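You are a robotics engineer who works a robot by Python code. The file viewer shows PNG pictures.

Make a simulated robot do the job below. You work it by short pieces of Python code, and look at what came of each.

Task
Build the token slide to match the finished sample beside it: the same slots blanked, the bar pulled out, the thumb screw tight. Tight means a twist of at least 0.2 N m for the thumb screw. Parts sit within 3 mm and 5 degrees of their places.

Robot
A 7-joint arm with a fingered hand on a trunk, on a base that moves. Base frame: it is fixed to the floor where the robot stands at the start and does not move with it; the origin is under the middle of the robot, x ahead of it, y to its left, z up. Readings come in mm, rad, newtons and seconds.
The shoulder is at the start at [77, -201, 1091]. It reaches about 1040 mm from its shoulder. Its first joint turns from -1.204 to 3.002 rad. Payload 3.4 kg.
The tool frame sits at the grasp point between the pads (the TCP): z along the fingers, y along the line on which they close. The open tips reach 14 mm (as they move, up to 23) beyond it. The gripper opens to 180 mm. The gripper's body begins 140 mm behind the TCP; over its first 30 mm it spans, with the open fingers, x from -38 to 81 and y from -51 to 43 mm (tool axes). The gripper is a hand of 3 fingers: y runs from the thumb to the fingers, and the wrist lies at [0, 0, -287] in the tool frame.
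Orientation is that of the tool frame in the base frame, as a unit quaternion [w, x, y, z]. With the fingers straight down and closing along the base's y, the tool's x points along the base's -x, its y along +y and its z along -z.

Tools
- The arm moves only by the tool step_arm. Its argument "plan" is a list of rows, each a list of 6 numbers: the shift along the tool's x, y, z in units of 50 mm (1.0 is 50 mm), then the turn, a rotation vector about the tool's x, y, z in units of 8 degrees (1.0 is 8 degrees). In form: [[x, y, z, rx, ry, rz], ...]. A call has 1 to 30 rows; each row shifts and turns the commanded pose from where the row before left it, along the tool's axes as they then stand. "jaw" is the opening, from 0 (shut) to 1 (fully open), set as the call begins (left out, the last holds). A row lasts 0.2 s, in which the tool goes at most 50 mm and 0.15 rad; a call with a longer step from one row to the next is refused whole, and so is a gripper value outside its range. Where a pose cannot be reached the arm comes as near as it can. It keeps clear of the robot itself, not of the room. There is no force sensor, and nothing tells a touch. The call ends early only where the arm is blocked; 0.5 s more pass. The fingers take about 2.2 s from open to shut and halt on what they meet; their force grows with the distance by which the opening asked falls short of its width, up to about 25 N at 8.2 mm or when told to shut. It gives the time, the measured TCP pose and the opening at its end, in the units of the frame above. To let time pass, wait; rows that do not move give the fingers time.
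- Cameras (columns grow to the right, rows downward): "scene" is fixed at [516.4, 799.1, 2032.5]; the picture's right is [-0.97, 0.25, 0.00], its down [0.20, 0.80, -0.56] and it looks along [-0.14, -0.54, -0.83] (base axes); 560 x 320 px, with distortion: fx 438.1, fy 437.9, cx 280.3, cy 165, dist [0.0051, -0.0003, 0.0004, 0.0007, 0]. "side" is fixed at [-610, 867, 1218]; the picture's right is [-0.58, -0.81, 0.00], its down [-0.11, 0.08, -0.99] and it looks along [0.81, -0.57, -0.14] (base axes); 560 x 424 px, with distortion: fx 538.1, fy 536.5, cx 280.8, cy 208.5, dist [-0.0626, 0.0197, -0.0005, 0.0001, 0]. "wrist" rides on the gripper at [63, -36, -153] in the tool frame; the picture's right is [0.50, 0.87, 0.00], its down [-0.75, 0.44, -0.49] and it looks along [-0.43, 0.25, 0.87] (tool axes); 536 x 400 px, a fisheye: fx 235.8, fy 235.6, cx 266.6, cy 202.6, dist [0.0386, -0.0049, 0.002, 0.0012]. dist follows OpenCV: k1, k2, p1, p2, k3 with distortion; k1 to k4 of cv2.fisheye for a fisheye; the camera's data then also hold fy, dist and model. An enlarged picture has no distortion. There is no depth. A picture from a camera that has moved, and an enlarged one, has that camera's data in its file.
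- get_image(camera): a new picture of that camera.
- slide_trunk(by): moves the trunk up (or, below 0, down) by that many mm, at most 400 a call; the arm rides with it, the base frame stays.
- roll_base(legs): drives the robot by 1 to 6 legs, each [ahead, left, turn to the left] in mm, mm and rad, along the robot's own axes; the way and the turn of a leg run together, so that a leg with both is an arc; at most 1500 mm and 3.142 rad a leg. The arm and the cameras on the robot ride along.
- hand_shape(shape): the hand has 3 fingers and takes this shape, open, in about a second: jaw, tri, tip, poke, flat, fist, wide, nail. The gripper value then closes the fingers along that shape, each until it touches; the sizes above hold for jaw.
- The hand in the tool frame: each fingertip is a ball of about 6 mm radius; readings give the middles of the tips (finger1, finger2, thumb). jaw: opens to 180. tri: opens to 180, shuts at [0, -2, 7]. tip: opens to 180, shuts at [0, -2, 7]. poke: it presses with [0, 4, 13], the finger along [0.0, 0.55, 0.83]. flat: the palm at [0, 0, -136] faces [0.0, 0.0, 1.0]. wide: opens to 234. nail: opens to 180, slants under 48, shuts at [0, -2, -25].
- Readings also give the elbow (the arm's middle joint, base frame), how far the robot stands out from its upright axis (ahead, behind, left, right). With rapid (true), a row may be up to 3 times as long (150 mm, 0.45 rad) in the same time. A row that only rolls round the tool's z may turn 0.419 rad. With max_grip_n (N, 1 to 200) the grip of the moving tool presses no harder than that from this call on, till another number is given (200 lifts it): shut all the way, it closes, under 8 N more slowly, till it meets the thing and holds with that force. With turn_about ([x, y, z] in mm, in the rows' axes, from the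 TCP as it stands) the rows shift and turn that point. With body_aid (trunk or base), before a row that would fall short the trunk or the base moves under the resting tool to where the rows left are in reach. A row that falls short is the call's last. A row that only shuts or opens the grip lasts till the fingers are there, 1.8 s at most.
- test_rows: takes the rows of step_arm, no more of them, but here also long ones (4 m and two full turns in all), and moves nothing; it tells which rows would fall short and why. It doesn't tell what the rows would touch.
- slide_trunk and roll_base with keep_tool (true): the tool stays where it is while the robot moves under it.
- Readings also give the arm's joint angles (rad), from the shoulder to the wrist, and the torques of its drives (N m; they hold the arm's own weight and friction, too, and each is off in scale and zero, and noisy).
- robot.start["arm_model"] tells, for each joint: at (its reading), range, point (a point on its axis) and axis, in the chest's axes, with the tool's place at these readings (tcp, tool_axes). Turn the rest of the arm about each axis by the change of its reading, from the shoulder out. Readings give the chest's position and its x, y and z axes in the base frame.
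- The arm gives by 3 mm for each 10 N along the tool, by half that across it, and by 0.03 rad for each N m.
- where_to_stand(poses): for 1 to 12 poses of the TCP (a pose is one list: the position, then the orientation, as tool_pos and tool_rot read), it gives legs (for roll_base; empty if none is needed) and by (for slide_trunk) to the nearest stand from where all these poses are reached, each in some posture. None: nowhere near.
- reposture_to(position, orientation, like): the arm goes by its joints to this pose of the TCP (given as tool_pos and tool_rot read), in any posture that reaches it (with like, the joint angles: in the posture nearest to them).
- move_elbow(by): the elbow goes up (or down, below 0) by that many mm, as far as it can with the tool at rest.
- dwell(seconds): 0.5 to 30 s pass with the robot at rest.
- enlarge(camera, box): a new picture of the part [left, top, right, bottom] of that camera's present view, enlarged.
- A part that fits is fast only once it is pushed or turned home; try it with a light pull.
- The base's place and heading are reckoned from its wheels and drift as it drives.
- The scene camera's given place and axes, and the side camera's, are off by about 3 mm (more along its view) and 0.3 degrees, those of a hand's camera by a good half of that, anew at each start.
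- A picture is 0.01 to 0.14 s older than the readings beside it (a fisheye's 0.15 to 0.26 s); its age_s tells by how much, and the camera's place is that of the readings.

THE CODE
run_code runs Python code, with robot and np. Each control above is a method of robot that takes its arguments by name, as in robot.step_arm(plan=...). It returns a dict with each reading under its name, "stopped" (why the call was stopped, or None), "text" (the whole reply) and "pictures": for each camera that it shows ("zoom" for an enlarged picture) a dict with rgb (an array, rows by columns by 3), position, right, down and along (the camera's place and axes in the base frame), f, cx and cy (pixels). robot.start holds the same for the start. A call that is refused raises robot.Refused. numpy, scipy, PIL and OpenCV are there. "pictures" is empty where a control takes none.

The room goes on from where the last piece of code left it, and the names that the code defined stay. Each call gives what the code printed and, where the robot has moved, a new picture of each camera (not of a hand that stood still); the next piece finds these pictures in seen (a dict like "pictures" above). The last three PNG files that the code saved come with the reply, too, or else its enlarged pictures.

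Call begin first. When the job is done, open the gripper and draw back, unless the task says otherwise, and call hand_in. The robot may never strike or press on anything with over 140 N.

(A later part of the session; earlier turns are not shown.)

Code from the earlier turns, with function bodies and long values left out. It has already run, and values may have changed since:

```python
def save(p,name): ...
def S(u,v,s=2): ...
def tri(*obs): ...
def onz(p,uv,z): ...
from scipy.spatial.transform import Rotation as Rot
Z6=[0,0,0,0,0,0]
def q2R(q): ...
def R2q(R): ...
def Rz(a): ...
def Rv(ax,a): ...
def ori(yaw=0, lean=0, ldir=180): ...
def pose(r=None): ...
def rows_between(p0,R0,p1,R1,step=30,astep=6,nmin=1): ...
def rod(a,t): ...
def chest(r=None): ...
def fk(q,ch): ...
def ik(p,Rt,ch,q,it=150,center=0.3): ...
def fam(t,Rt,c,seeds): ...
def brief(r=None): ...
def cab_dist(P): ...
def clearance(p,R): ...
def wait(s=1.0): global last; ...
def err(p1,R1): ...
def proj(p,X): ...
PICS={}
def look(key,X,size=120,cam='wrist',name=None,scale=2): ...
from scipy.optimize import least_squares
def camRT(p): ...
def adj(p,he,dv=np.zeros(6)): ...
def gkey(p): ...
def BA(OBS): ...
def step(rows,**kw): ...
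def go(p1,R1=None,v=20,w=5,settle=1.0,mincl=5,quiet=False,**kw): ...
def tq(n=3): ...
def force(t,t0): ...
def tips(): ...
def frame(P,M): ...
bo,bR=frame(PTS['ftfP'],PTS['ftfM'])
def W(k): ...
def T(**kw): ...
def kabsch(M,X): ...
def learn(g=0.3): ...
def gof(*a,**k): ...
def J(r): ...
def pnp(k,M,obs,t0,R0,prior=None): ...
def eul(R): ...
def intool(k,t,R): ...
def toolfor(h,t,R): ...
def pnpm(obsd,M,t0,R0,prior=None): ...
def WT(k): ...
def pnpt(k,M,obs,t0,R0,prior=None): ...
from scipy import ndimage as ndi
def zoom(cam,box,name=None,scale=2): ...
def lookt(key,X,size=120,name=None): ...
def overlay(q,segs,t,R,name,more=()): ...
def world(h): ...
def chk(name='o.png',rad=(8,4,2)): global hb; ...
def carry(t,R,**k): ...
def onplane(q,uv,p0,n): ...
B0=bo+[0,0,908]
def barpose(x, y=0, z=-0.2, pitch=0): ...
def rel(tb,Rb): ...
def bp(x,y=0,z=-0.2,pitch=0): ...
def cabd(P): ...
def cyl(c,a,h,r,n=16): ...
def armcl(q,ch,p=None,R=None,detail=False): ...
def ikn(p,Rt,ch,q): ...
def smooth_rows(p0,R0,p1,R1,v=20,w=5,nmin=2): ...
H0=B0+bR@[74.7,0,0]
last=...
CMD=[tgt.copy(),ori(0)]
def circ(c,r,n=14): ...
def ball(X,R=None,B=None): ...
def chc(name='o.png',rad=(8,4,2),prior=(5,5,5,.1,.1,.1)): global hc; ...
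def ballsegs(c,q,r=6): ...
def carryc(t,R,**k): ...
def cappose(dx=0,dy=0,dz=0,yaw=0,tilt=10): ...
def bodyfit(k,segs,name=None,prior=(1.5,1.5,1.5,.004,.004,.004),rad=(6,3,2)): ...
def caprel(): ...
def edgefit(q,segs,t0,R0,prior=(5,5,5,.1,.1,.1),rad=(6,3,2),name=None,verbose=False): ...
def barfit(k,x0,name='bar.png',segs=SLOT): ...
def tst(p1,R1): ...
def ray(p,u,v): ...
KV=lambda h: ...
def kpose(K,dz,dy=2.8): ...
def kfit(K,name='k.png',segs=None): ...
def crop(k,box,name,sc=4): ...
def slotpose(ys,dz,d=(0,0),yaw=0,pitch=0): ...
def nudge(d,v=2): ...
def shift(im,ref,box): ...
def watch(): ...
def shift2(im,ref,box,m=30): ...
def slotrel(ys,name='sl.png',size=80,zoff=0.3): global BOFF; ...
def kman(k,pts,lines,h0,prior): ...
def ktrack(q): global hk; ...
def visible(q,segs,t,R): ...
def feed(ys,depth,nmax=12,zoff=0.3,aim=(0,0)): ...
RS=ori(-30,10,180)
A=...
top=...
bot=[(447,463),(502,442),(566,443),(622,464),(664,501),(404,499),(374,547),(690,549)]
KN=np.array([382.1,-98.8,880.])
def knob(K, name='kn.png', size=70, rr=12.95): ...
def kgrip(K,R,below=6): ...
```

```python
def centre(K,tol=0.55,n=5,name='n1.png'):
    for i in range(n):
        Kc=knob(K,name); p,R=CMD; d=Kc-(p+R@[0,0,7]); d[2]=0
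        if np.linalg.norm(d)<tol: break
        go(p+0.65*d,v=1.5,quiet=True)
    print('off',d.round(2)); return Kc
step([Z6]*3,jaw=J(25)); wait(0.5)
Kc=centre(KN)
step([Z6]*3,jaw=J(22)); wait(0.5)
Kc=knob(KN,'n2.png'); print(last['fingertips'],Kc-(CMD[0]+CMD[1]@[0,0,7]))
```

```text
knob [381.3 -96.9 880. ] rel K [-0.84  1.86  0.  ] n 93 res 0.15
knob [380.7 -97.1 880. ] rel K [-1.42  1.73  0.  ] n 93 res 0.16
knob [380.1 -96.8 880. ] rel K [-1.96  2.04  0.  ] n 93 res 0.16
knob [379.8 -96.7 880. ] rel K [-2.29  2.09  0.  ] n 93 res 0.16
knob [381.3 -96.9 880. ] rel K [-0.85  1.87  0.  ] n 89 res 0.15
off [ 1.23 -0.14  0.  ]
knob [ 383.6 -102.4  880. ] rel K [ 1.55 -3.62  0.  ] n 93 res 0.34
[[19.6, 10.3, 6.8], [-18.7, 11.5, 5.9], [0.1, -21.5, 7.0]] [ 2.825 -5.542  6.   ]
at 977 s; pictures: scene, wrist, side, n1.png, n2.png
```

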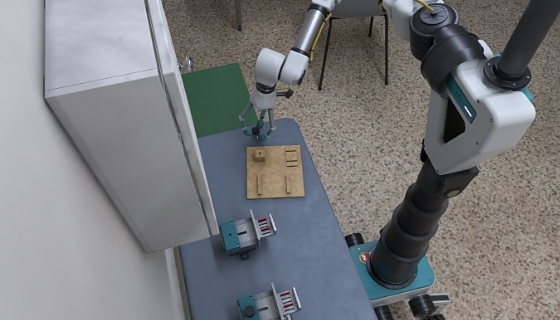

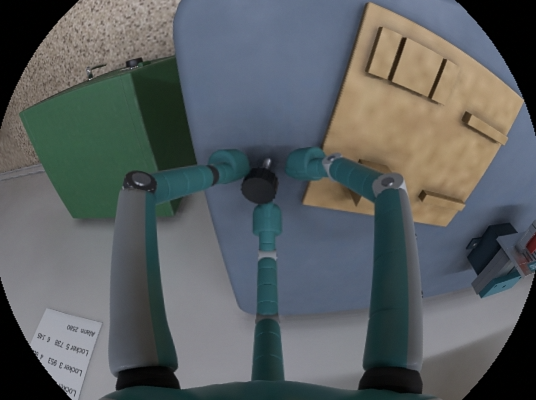

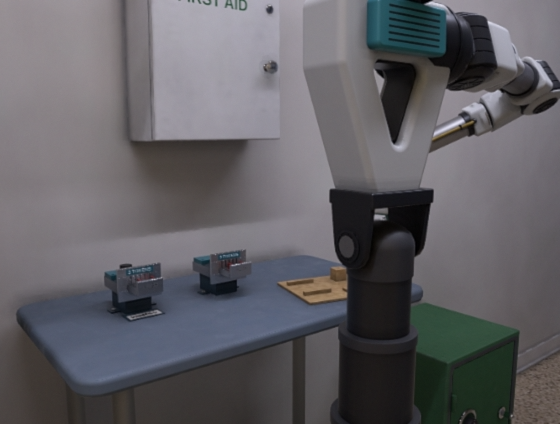

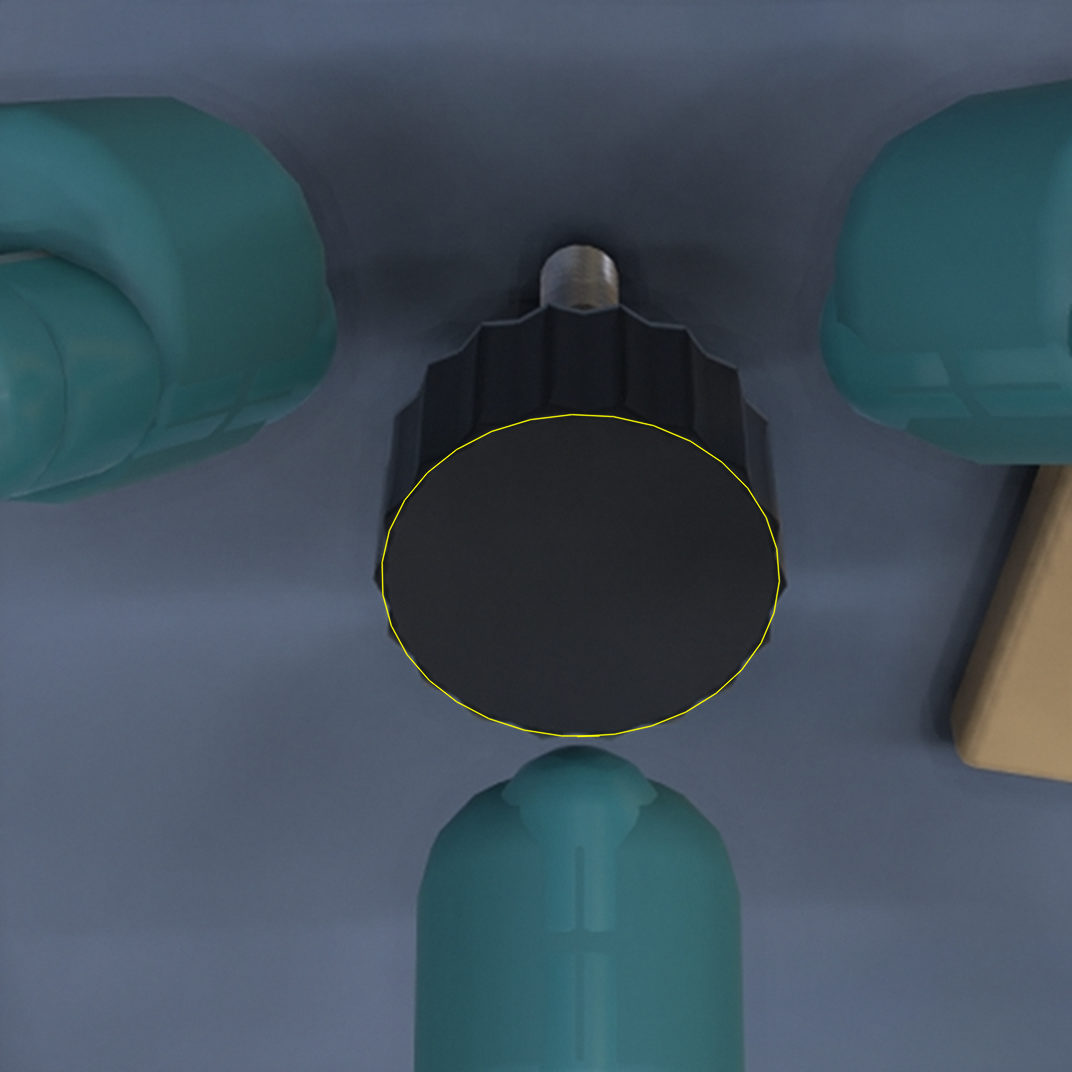

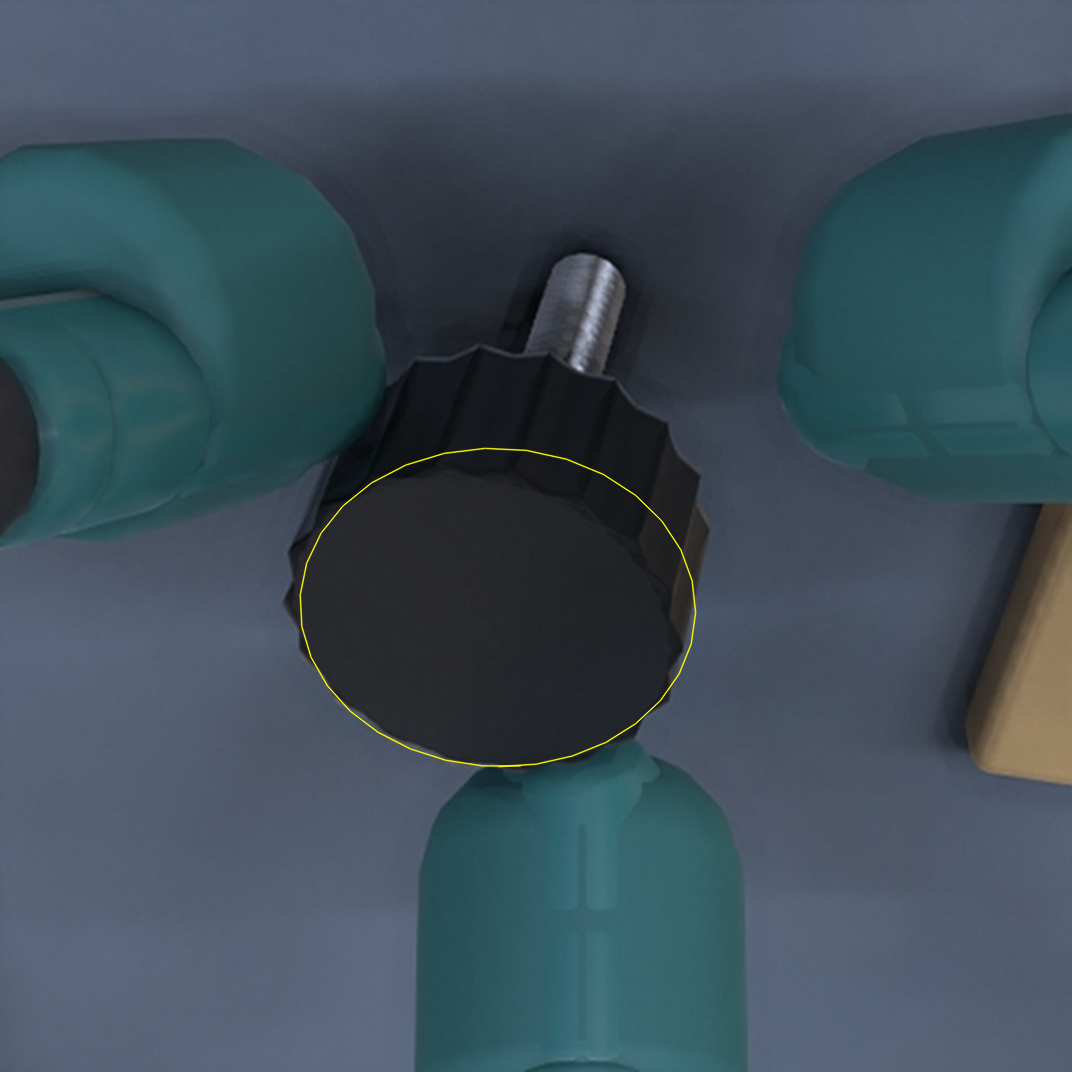

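```python
step([Z6]*3,jaw=J(20)); wait(0.5)
Kc=knob(KN,'n2.png'); print(last['fingertips'],Kc-(CMD[0]+CMD[1]@[0,0,7]))
```

```text
knob [ 383.2 -101.3  880. ] rel K [ 1.06 -2.47  0.  ] n 93 res 0.3
[[16.0, 8.8, 6.3], [-17.5, 11.1, 6.9], [-0.1, -21.0, 7.4]] [ 2.334 -4.395  6.   ]
at 979 s; pictures: scene, wrist, side, n2.png
```

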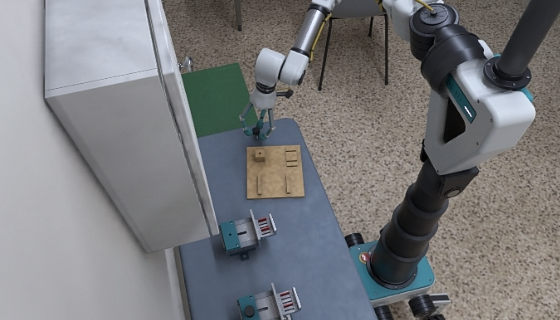

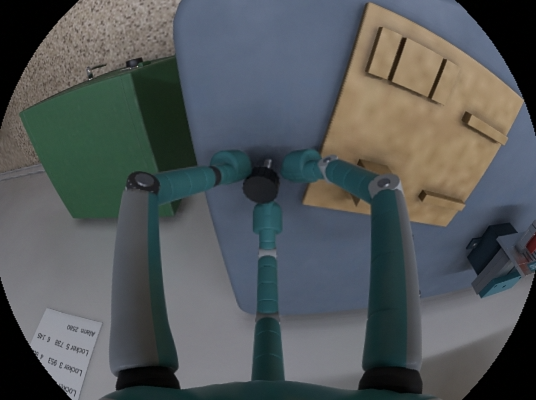

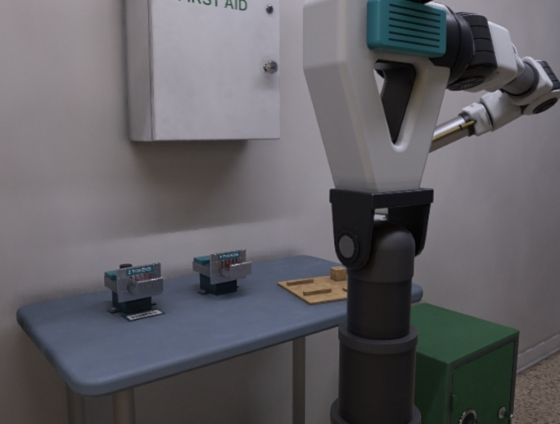

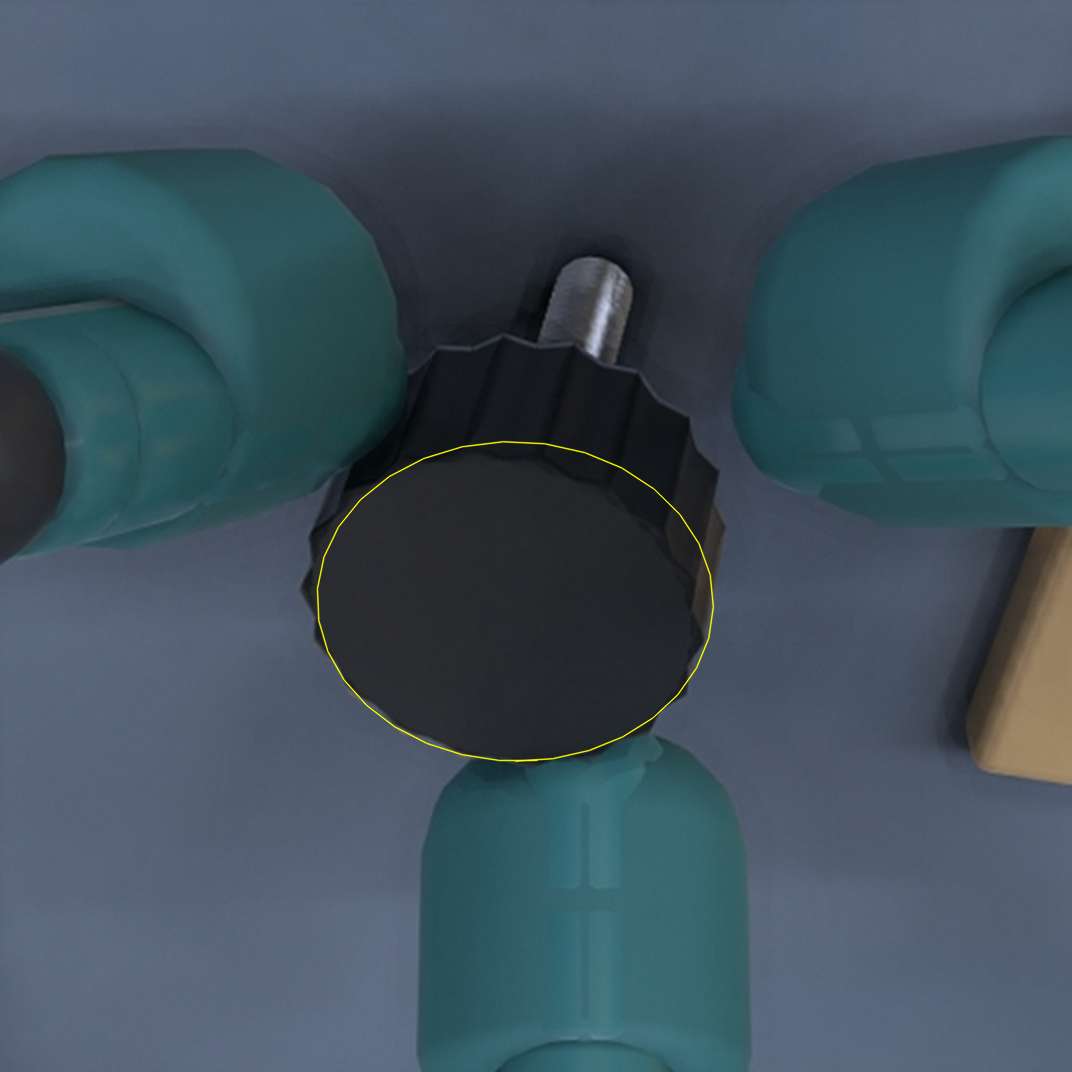

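```python
step([Z6]*3,jaw=J(18)); wait(0.5)
Kc=knob(KN,'n2.png'); print(last['fingertips'],Kc-(CMD[0]+CMD[1]@[0,0,7]))
```

```text
knob [ 382.7 -100.4  880. ] rel K [ 0.56 -1.65  0.  ] n 93 res 0.24
[[12.9, 7.4, 6.3], [-15.6, 10.2, 6.8], [0.5, -19.1, 6.8]] [ 1.839 -3.569  6.   ]
at 980 s; pictures: scene, wrist, side, n2.png
```

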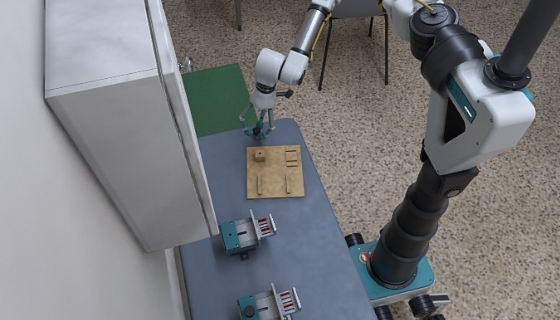

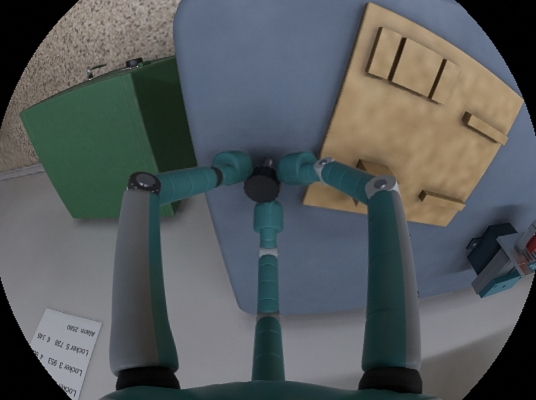

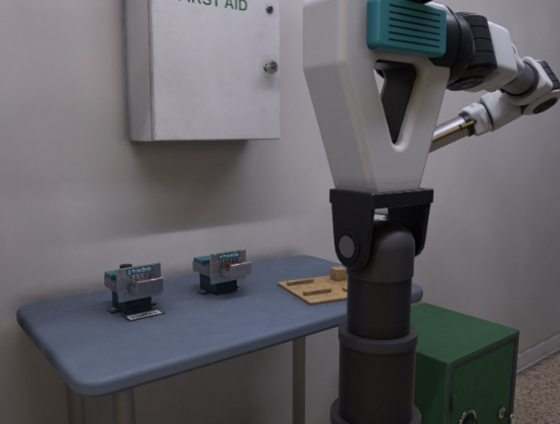

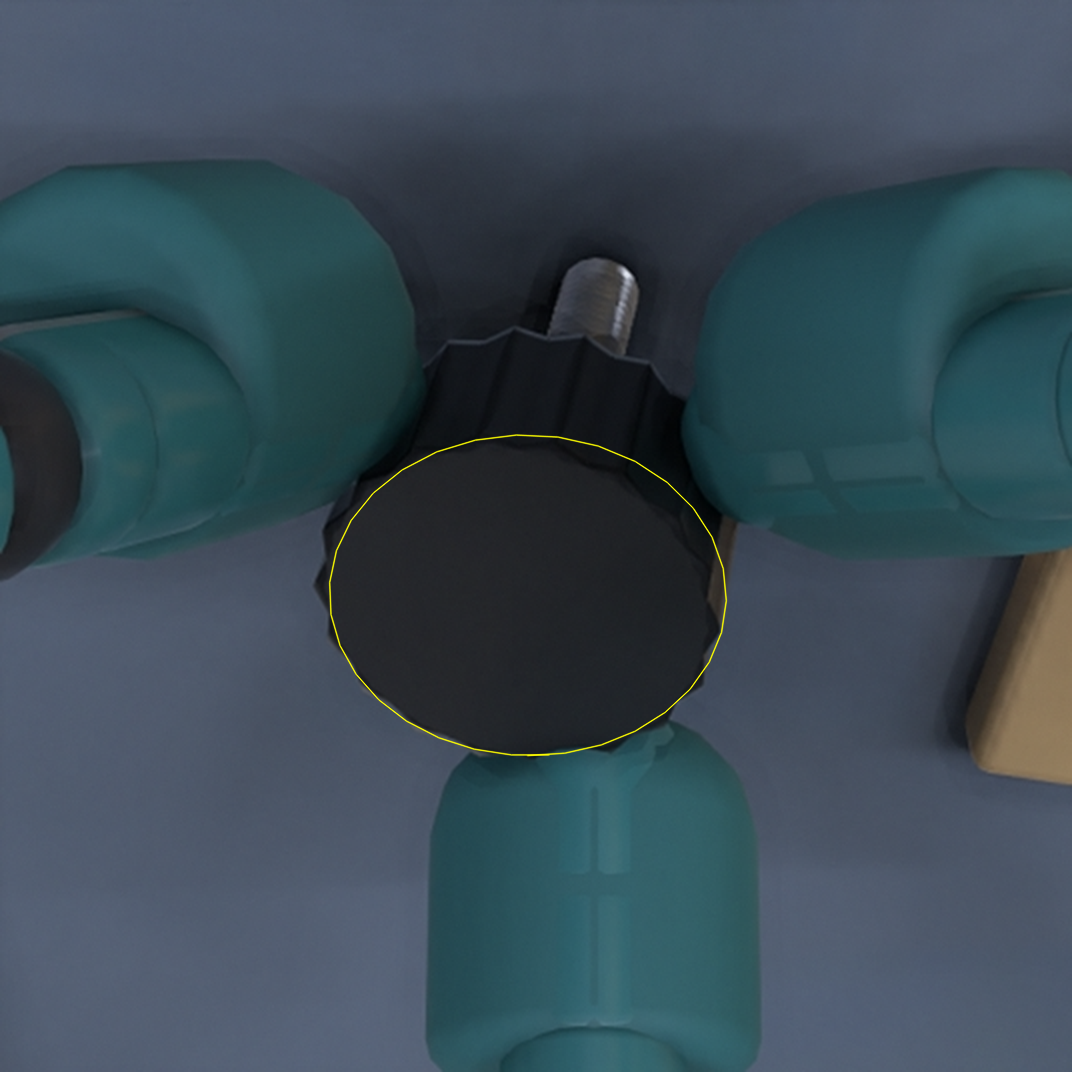

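```python
def onzc(k,uv,z):   # through the commanded pose
    o,d=ray(WT(k),*S(*uv)); p,R=CMD; o=p+R@o; d=R@d; return o+d*(z-o[2])/d[2]
tp=onzc('kn',(516,600),880); ft=onzc('kn',(599,295),840.3); print(tp.round(1),ft.round(1),(ft-tp).round(1))
d=ft-tp; d[2]=0
go(CMD[0]+d*34/40*0.9+[0,0,-0.5],v=1,quiet=True)
Kc=knob(KN,'n2.png'); print(last['fingertips'],Kc-(CMD[0]+CMD[1]@[0,0,7]))
```

```text
[ 382.5 -101.2  880. ] [382.5 -95.5 840.3] [  0.1   5.7 -39.7]
knob [382.5 -96.5 880. ] rel K [0.39 2.3  0.  ] n 93 res 0.2
[[12.9, 7.4, 6.3], [-16.7, 10.6, 6.4], [0.5, -19.1, 6.8]] [ 1.611 -3.967  6.5  ]
at 983 s; pictures: scene, wrist, side, n2.png
```

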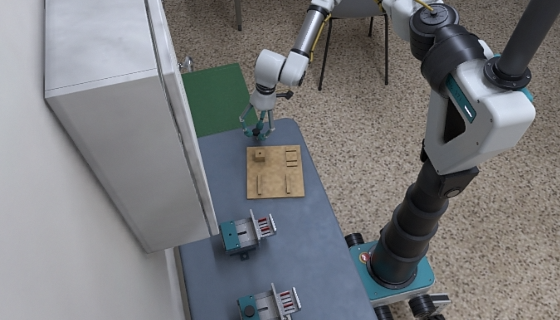

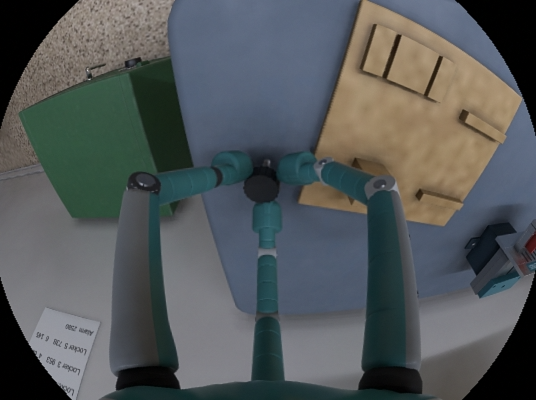

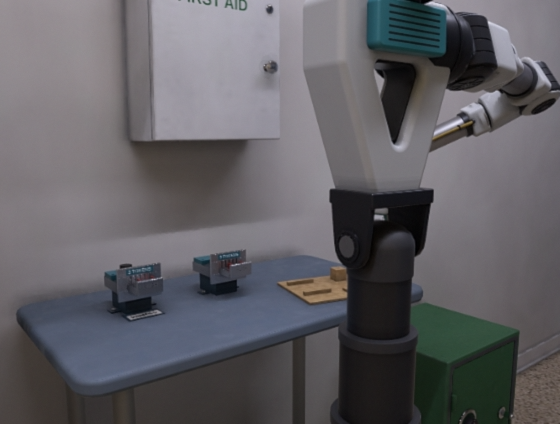

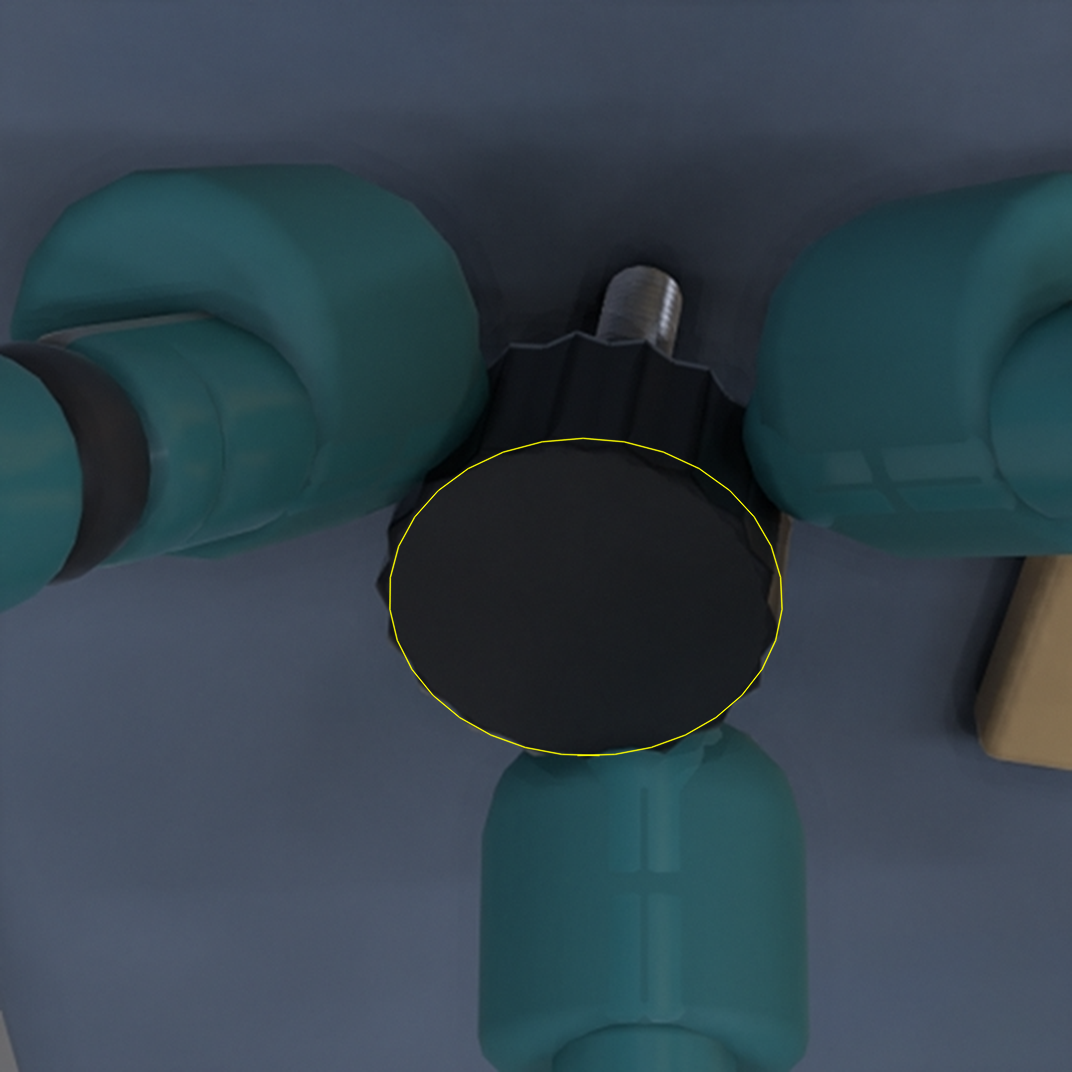

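```python
step([Z6]*6,jaw=0,max_grip_n=7); wait(1.0)
lookt('sa',[0,0,12],70); print(last['fingertips'],last['gripper_width'])
go(CMD[0]+[0,0,10],v=3); wait(1.0); lookt('sb',[0,0,12],70); print(last['fingertips'],last['gripper_width'])
```

```text
[[11.6, 7.3, 5.9], [-16.7, 10.6, 6.4], [0.5, -19.1, 6.8]] 26.1
go [379.7 -92.5 890.4] err [ 0.7 -0.5  0.9] [-0.02  0.15 -0.03] cl 211 q [ 1.3   1.43 -1.87  2.23  1.   -1.05 -0.08] elb [  52. -278. 1326.] w 26.2
[[12.7, 7.1, 6.3], [-15.7, 9.9, 6.6], [0.5, -19.1, 6.8]] 26.2
at 989 s; pictures: scene, wrist, side, sa.png, sb.png
```

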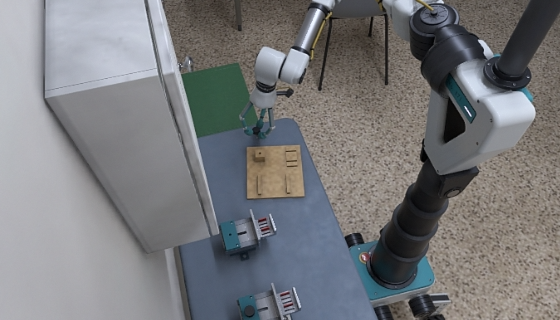

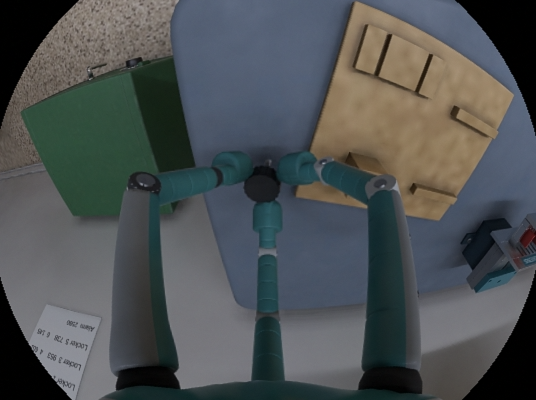

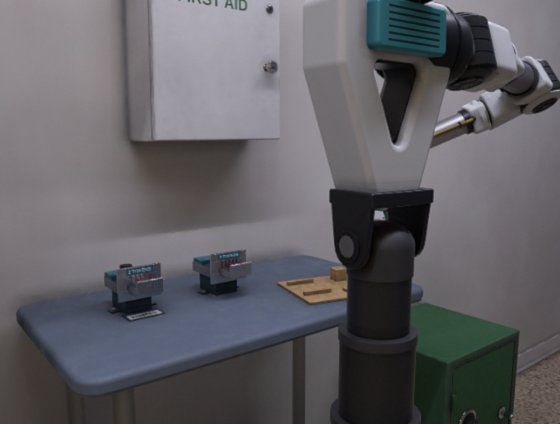

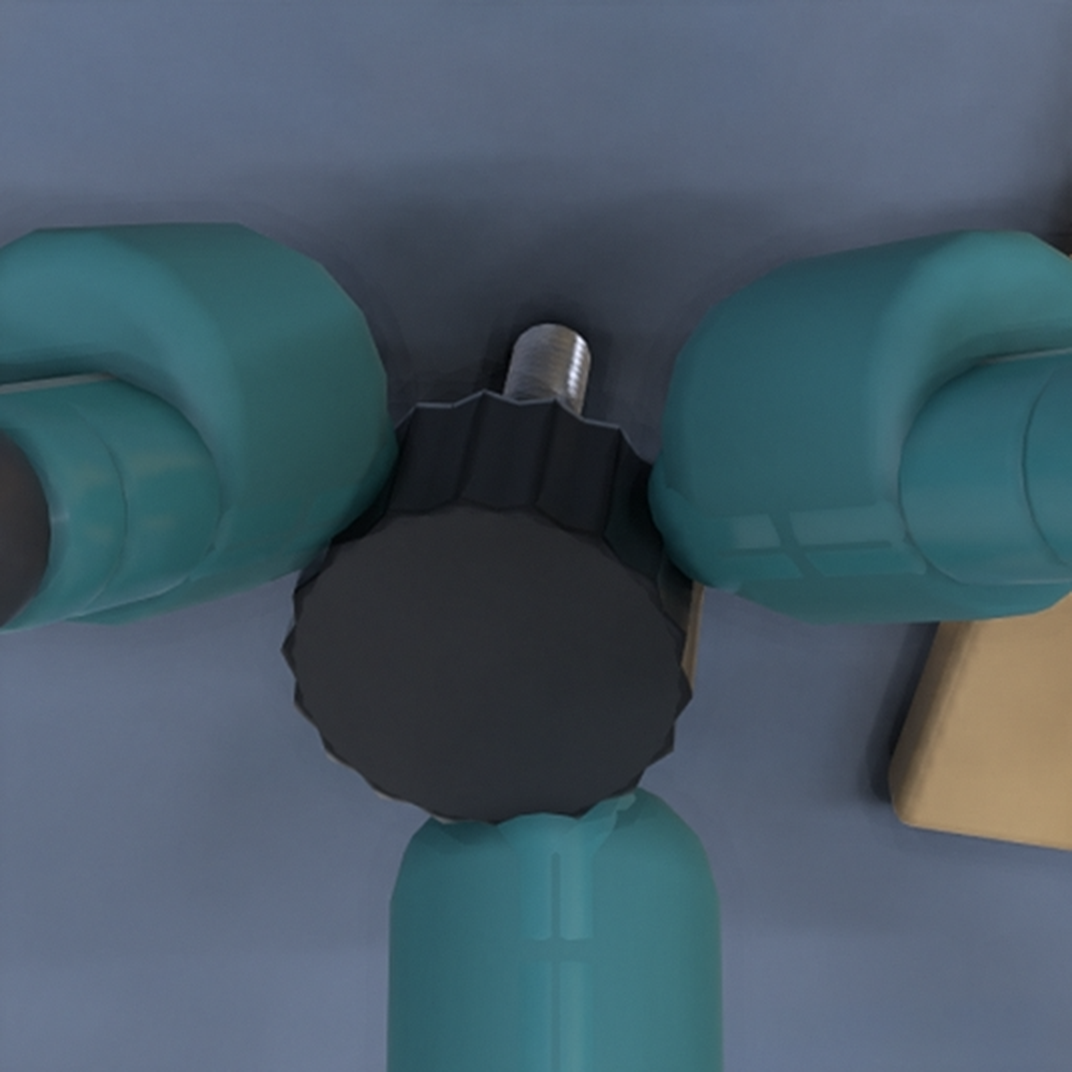

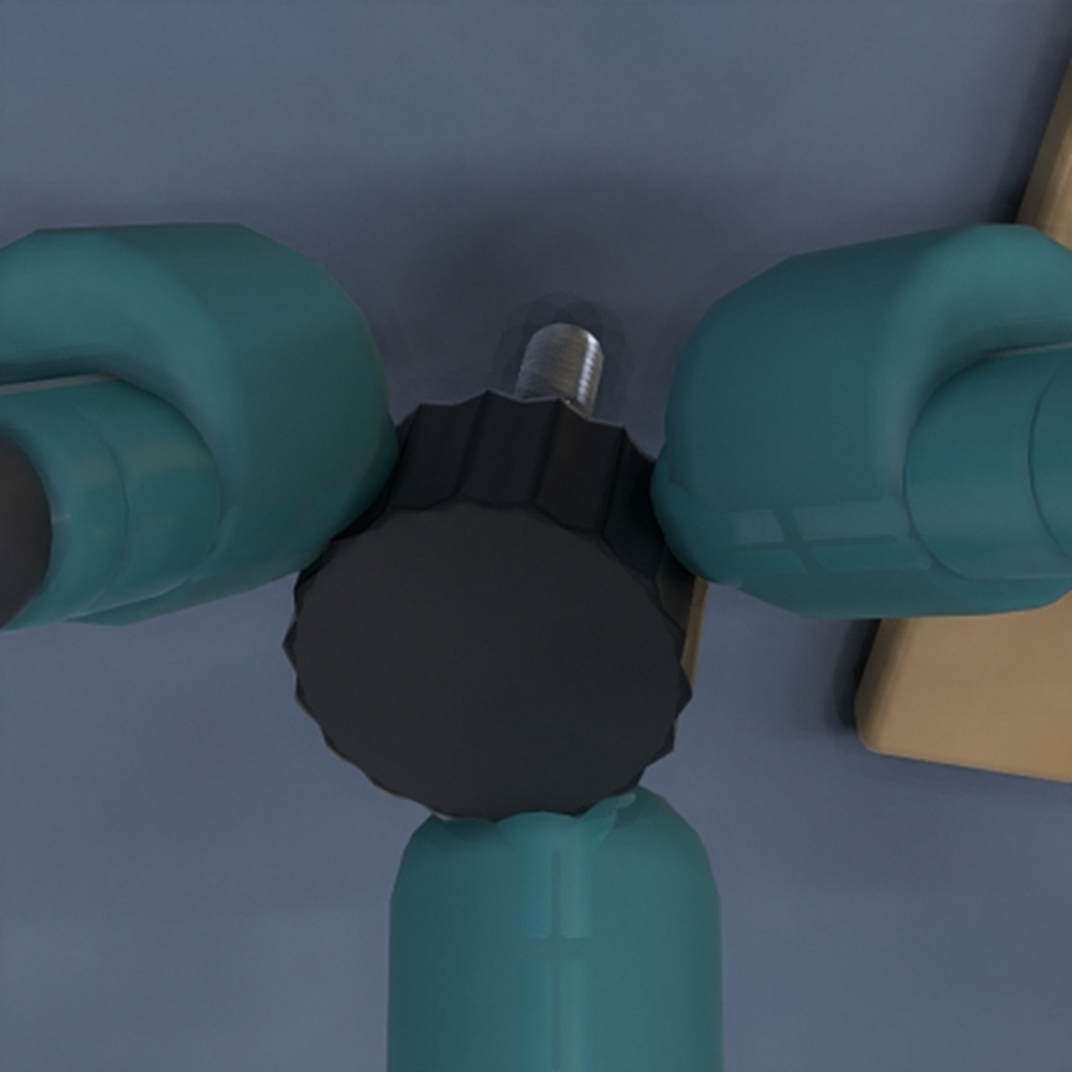

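```python
wait(3); lookt('sc',[0,0,12],70)
a=PICS['sb']['rgb'].astype(np.float32).mean(2); b=PICS['sc']['rgb'].astype(np.float32).mean(2)
print('creep px',shift2(b,a,(500,300,640,440),10)*2.6)
SM={f't{k}':np.array([13.4*np.cos(np.radians(-20*k)),13.4*np.sin(np.radians(-20*k)),-0.4]) for k in range(18)}
SM.update({f'b{k}':np.array([13.4*np.cos(np.radians(-20*k)),13.4*np.sin(np.radians(-20*k)),-13.]) for k in range(18)}); SM['tip']=np.array([0,0,-39.7])
obs={'t14':(283,646),'t13':(296,697),'t12':(327,750),'t11':(377,791),'t10':(439,818),'t5':(691,696),'t6':(673,750),'t15':(294,592),'t0':(463,494),'t1':(536,502),'t2':(604,529),'t3':(657,572),'b0':(488,391),'b1':(559,397),'b2':(624,428),'b17':(420,404),'tip':(564,360)}
p,R=CMD
r=pnpt('sb',SM,obs,R.T@np.array([1,-3,0.])+[0,0,1],R.T@Rz(185)); hs=r[:2]; print(hs[0].round(2),r[2],'axis world',(R@hs[1][:,2]).round(3),'tip',(hs[0]+hs[1]@SM['tip']).round(2))
print('balls in screw frame',[(hs[1].T@(np.array(f)-hs[0])).round(1) for f in last['fingertips']])
```

```text
creep px [-3.276  1.638]
[-4.78 -2.29  0.94] 1.2751470918439352 axis world [ 0.005 -0.125  0.992] tip [ 3.81 -1.51 39.69]
balls in screw frame [array([  7.1, -17.6,  -8.5]), array([-16.7,  -2.9,  -3.4]), array([13.1, 11.4, -6.5])]
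at 992 s; pictures: scene, wrist, side, sc.png
```

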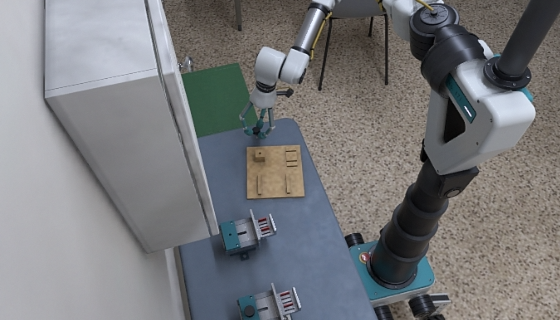

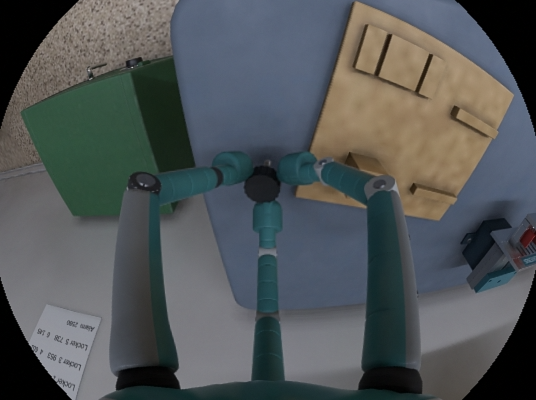

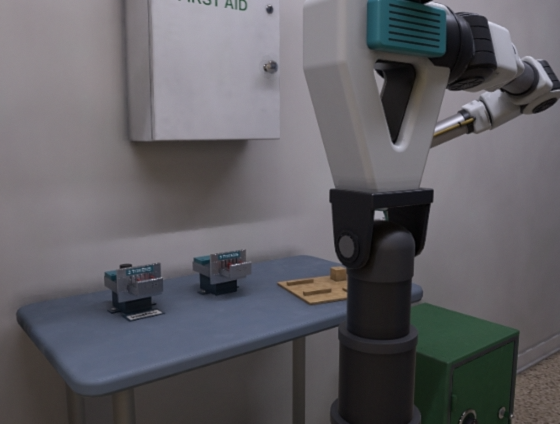

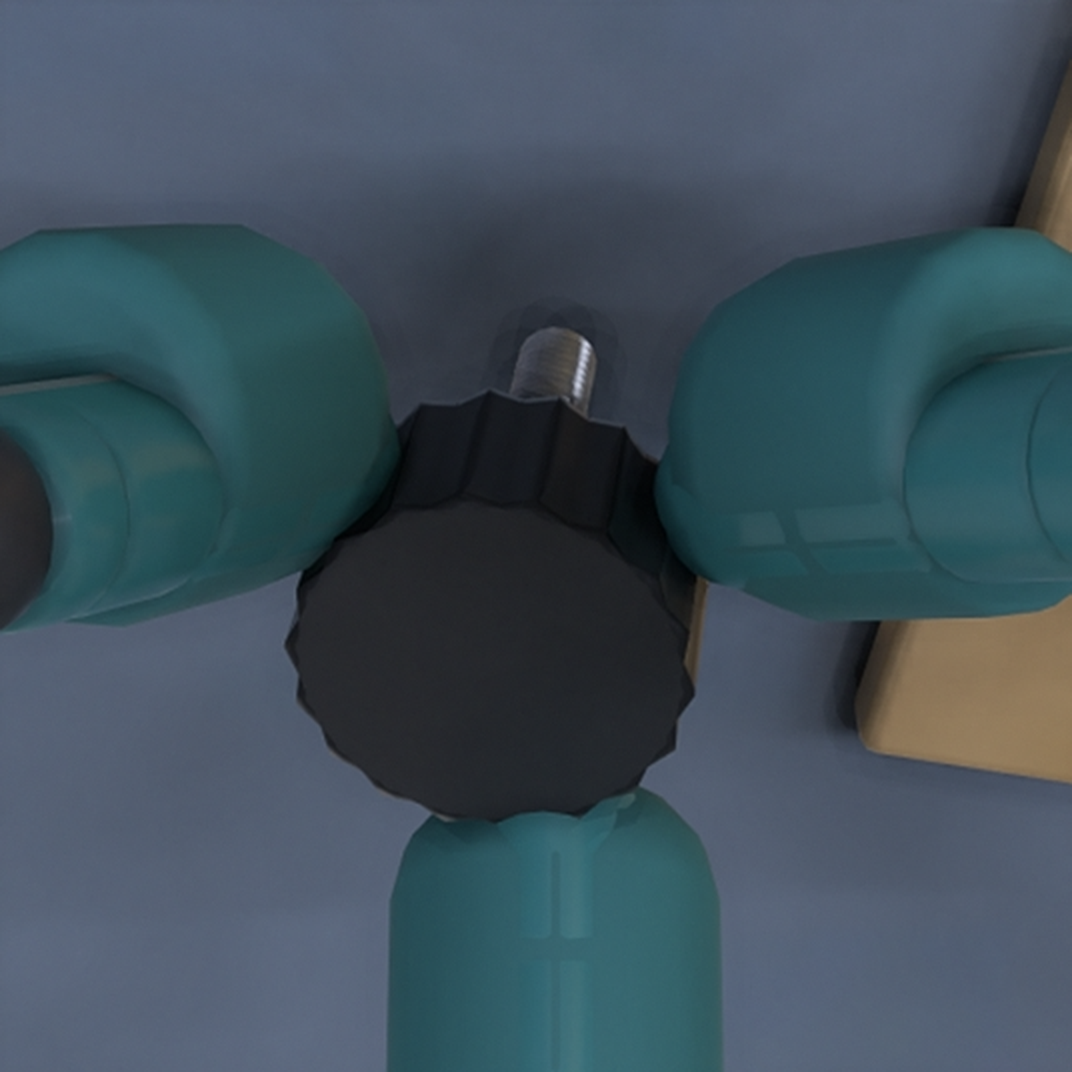

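```python
gof(CMD[0]+[0,0,65],v=12); lookt('sb',[0,0,12],70)
def spose(h,dz,d=(0,0),th=0):
    # hand pose that puts the screw upright with its tip dz above rail level over the hole
    ax=RS@h[1][:,2]; rv=np.cross(ax,[0,0,1]); R=Rz(th)@Rot.from_rotvec(rv/np.linalg.norm(rv)*np.arcsin(np.linalg.norm(rv))).as_matrix()@RS
    return H0+[d[0],d[1],dz]-R@(h[0]+h[1]@SM['tip']),R
p1,R1=spose(hs,30)
gof([450,80,972],v=20); gof([505,200,978],R1,v=15,w=2); gof(p1,R1,v=10)
lookt('sc',[0,0,25],90); look('ss',H0+[0,0,35],80,'side'); print(last['fingertips'],last['gripper_width'])
```

```text
go [379.7 -92.5 955.4] err [-0.5 -0.5 -0.5] [-0.02  0.15 -0.03] cl 203 q [ 1.37  1.49 -1.77  2.32  1.14 -1.19 -0.13] elb [  34. -282. 1333.] w 25.9
go [450.  80. 972.] err [ 0.3 -0.6  0.2] [-0.02  0.12 -0.02] cl 92 q [ 1.41  1.03 -1.72  2.25  1.15 -1.35  0.23] elb [ 196. -218. 1318.] w 25.0
go [505. 200. 978.] err [ 0.7  0.4 -1. ] [-0.02 -0.14  0.02] cl 45 q [ 1.45  0.6  -1.74  2.01  1.17 -1.51  0.4 ] elb [ 304.  -97. 1313.] w 25.1
go [530.1 276.3 977.5] err [-0.7  0.1  1.5] [ 0.22 -0.09  0.15] cl 20 q [ 1.44  0.4  -1.71  1.84  1.2  -1.53  0.42] elb [ 337.  -22. 1303.] w 25.4
[[13.4, 7.1, 6.6], [-16.3, 10.1, 7.8], [0.5, -19.1, 6.8]] 25.4
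at 1007 s; pictures: scene, wrist, side, sb.png, sc.png, ss.png
```

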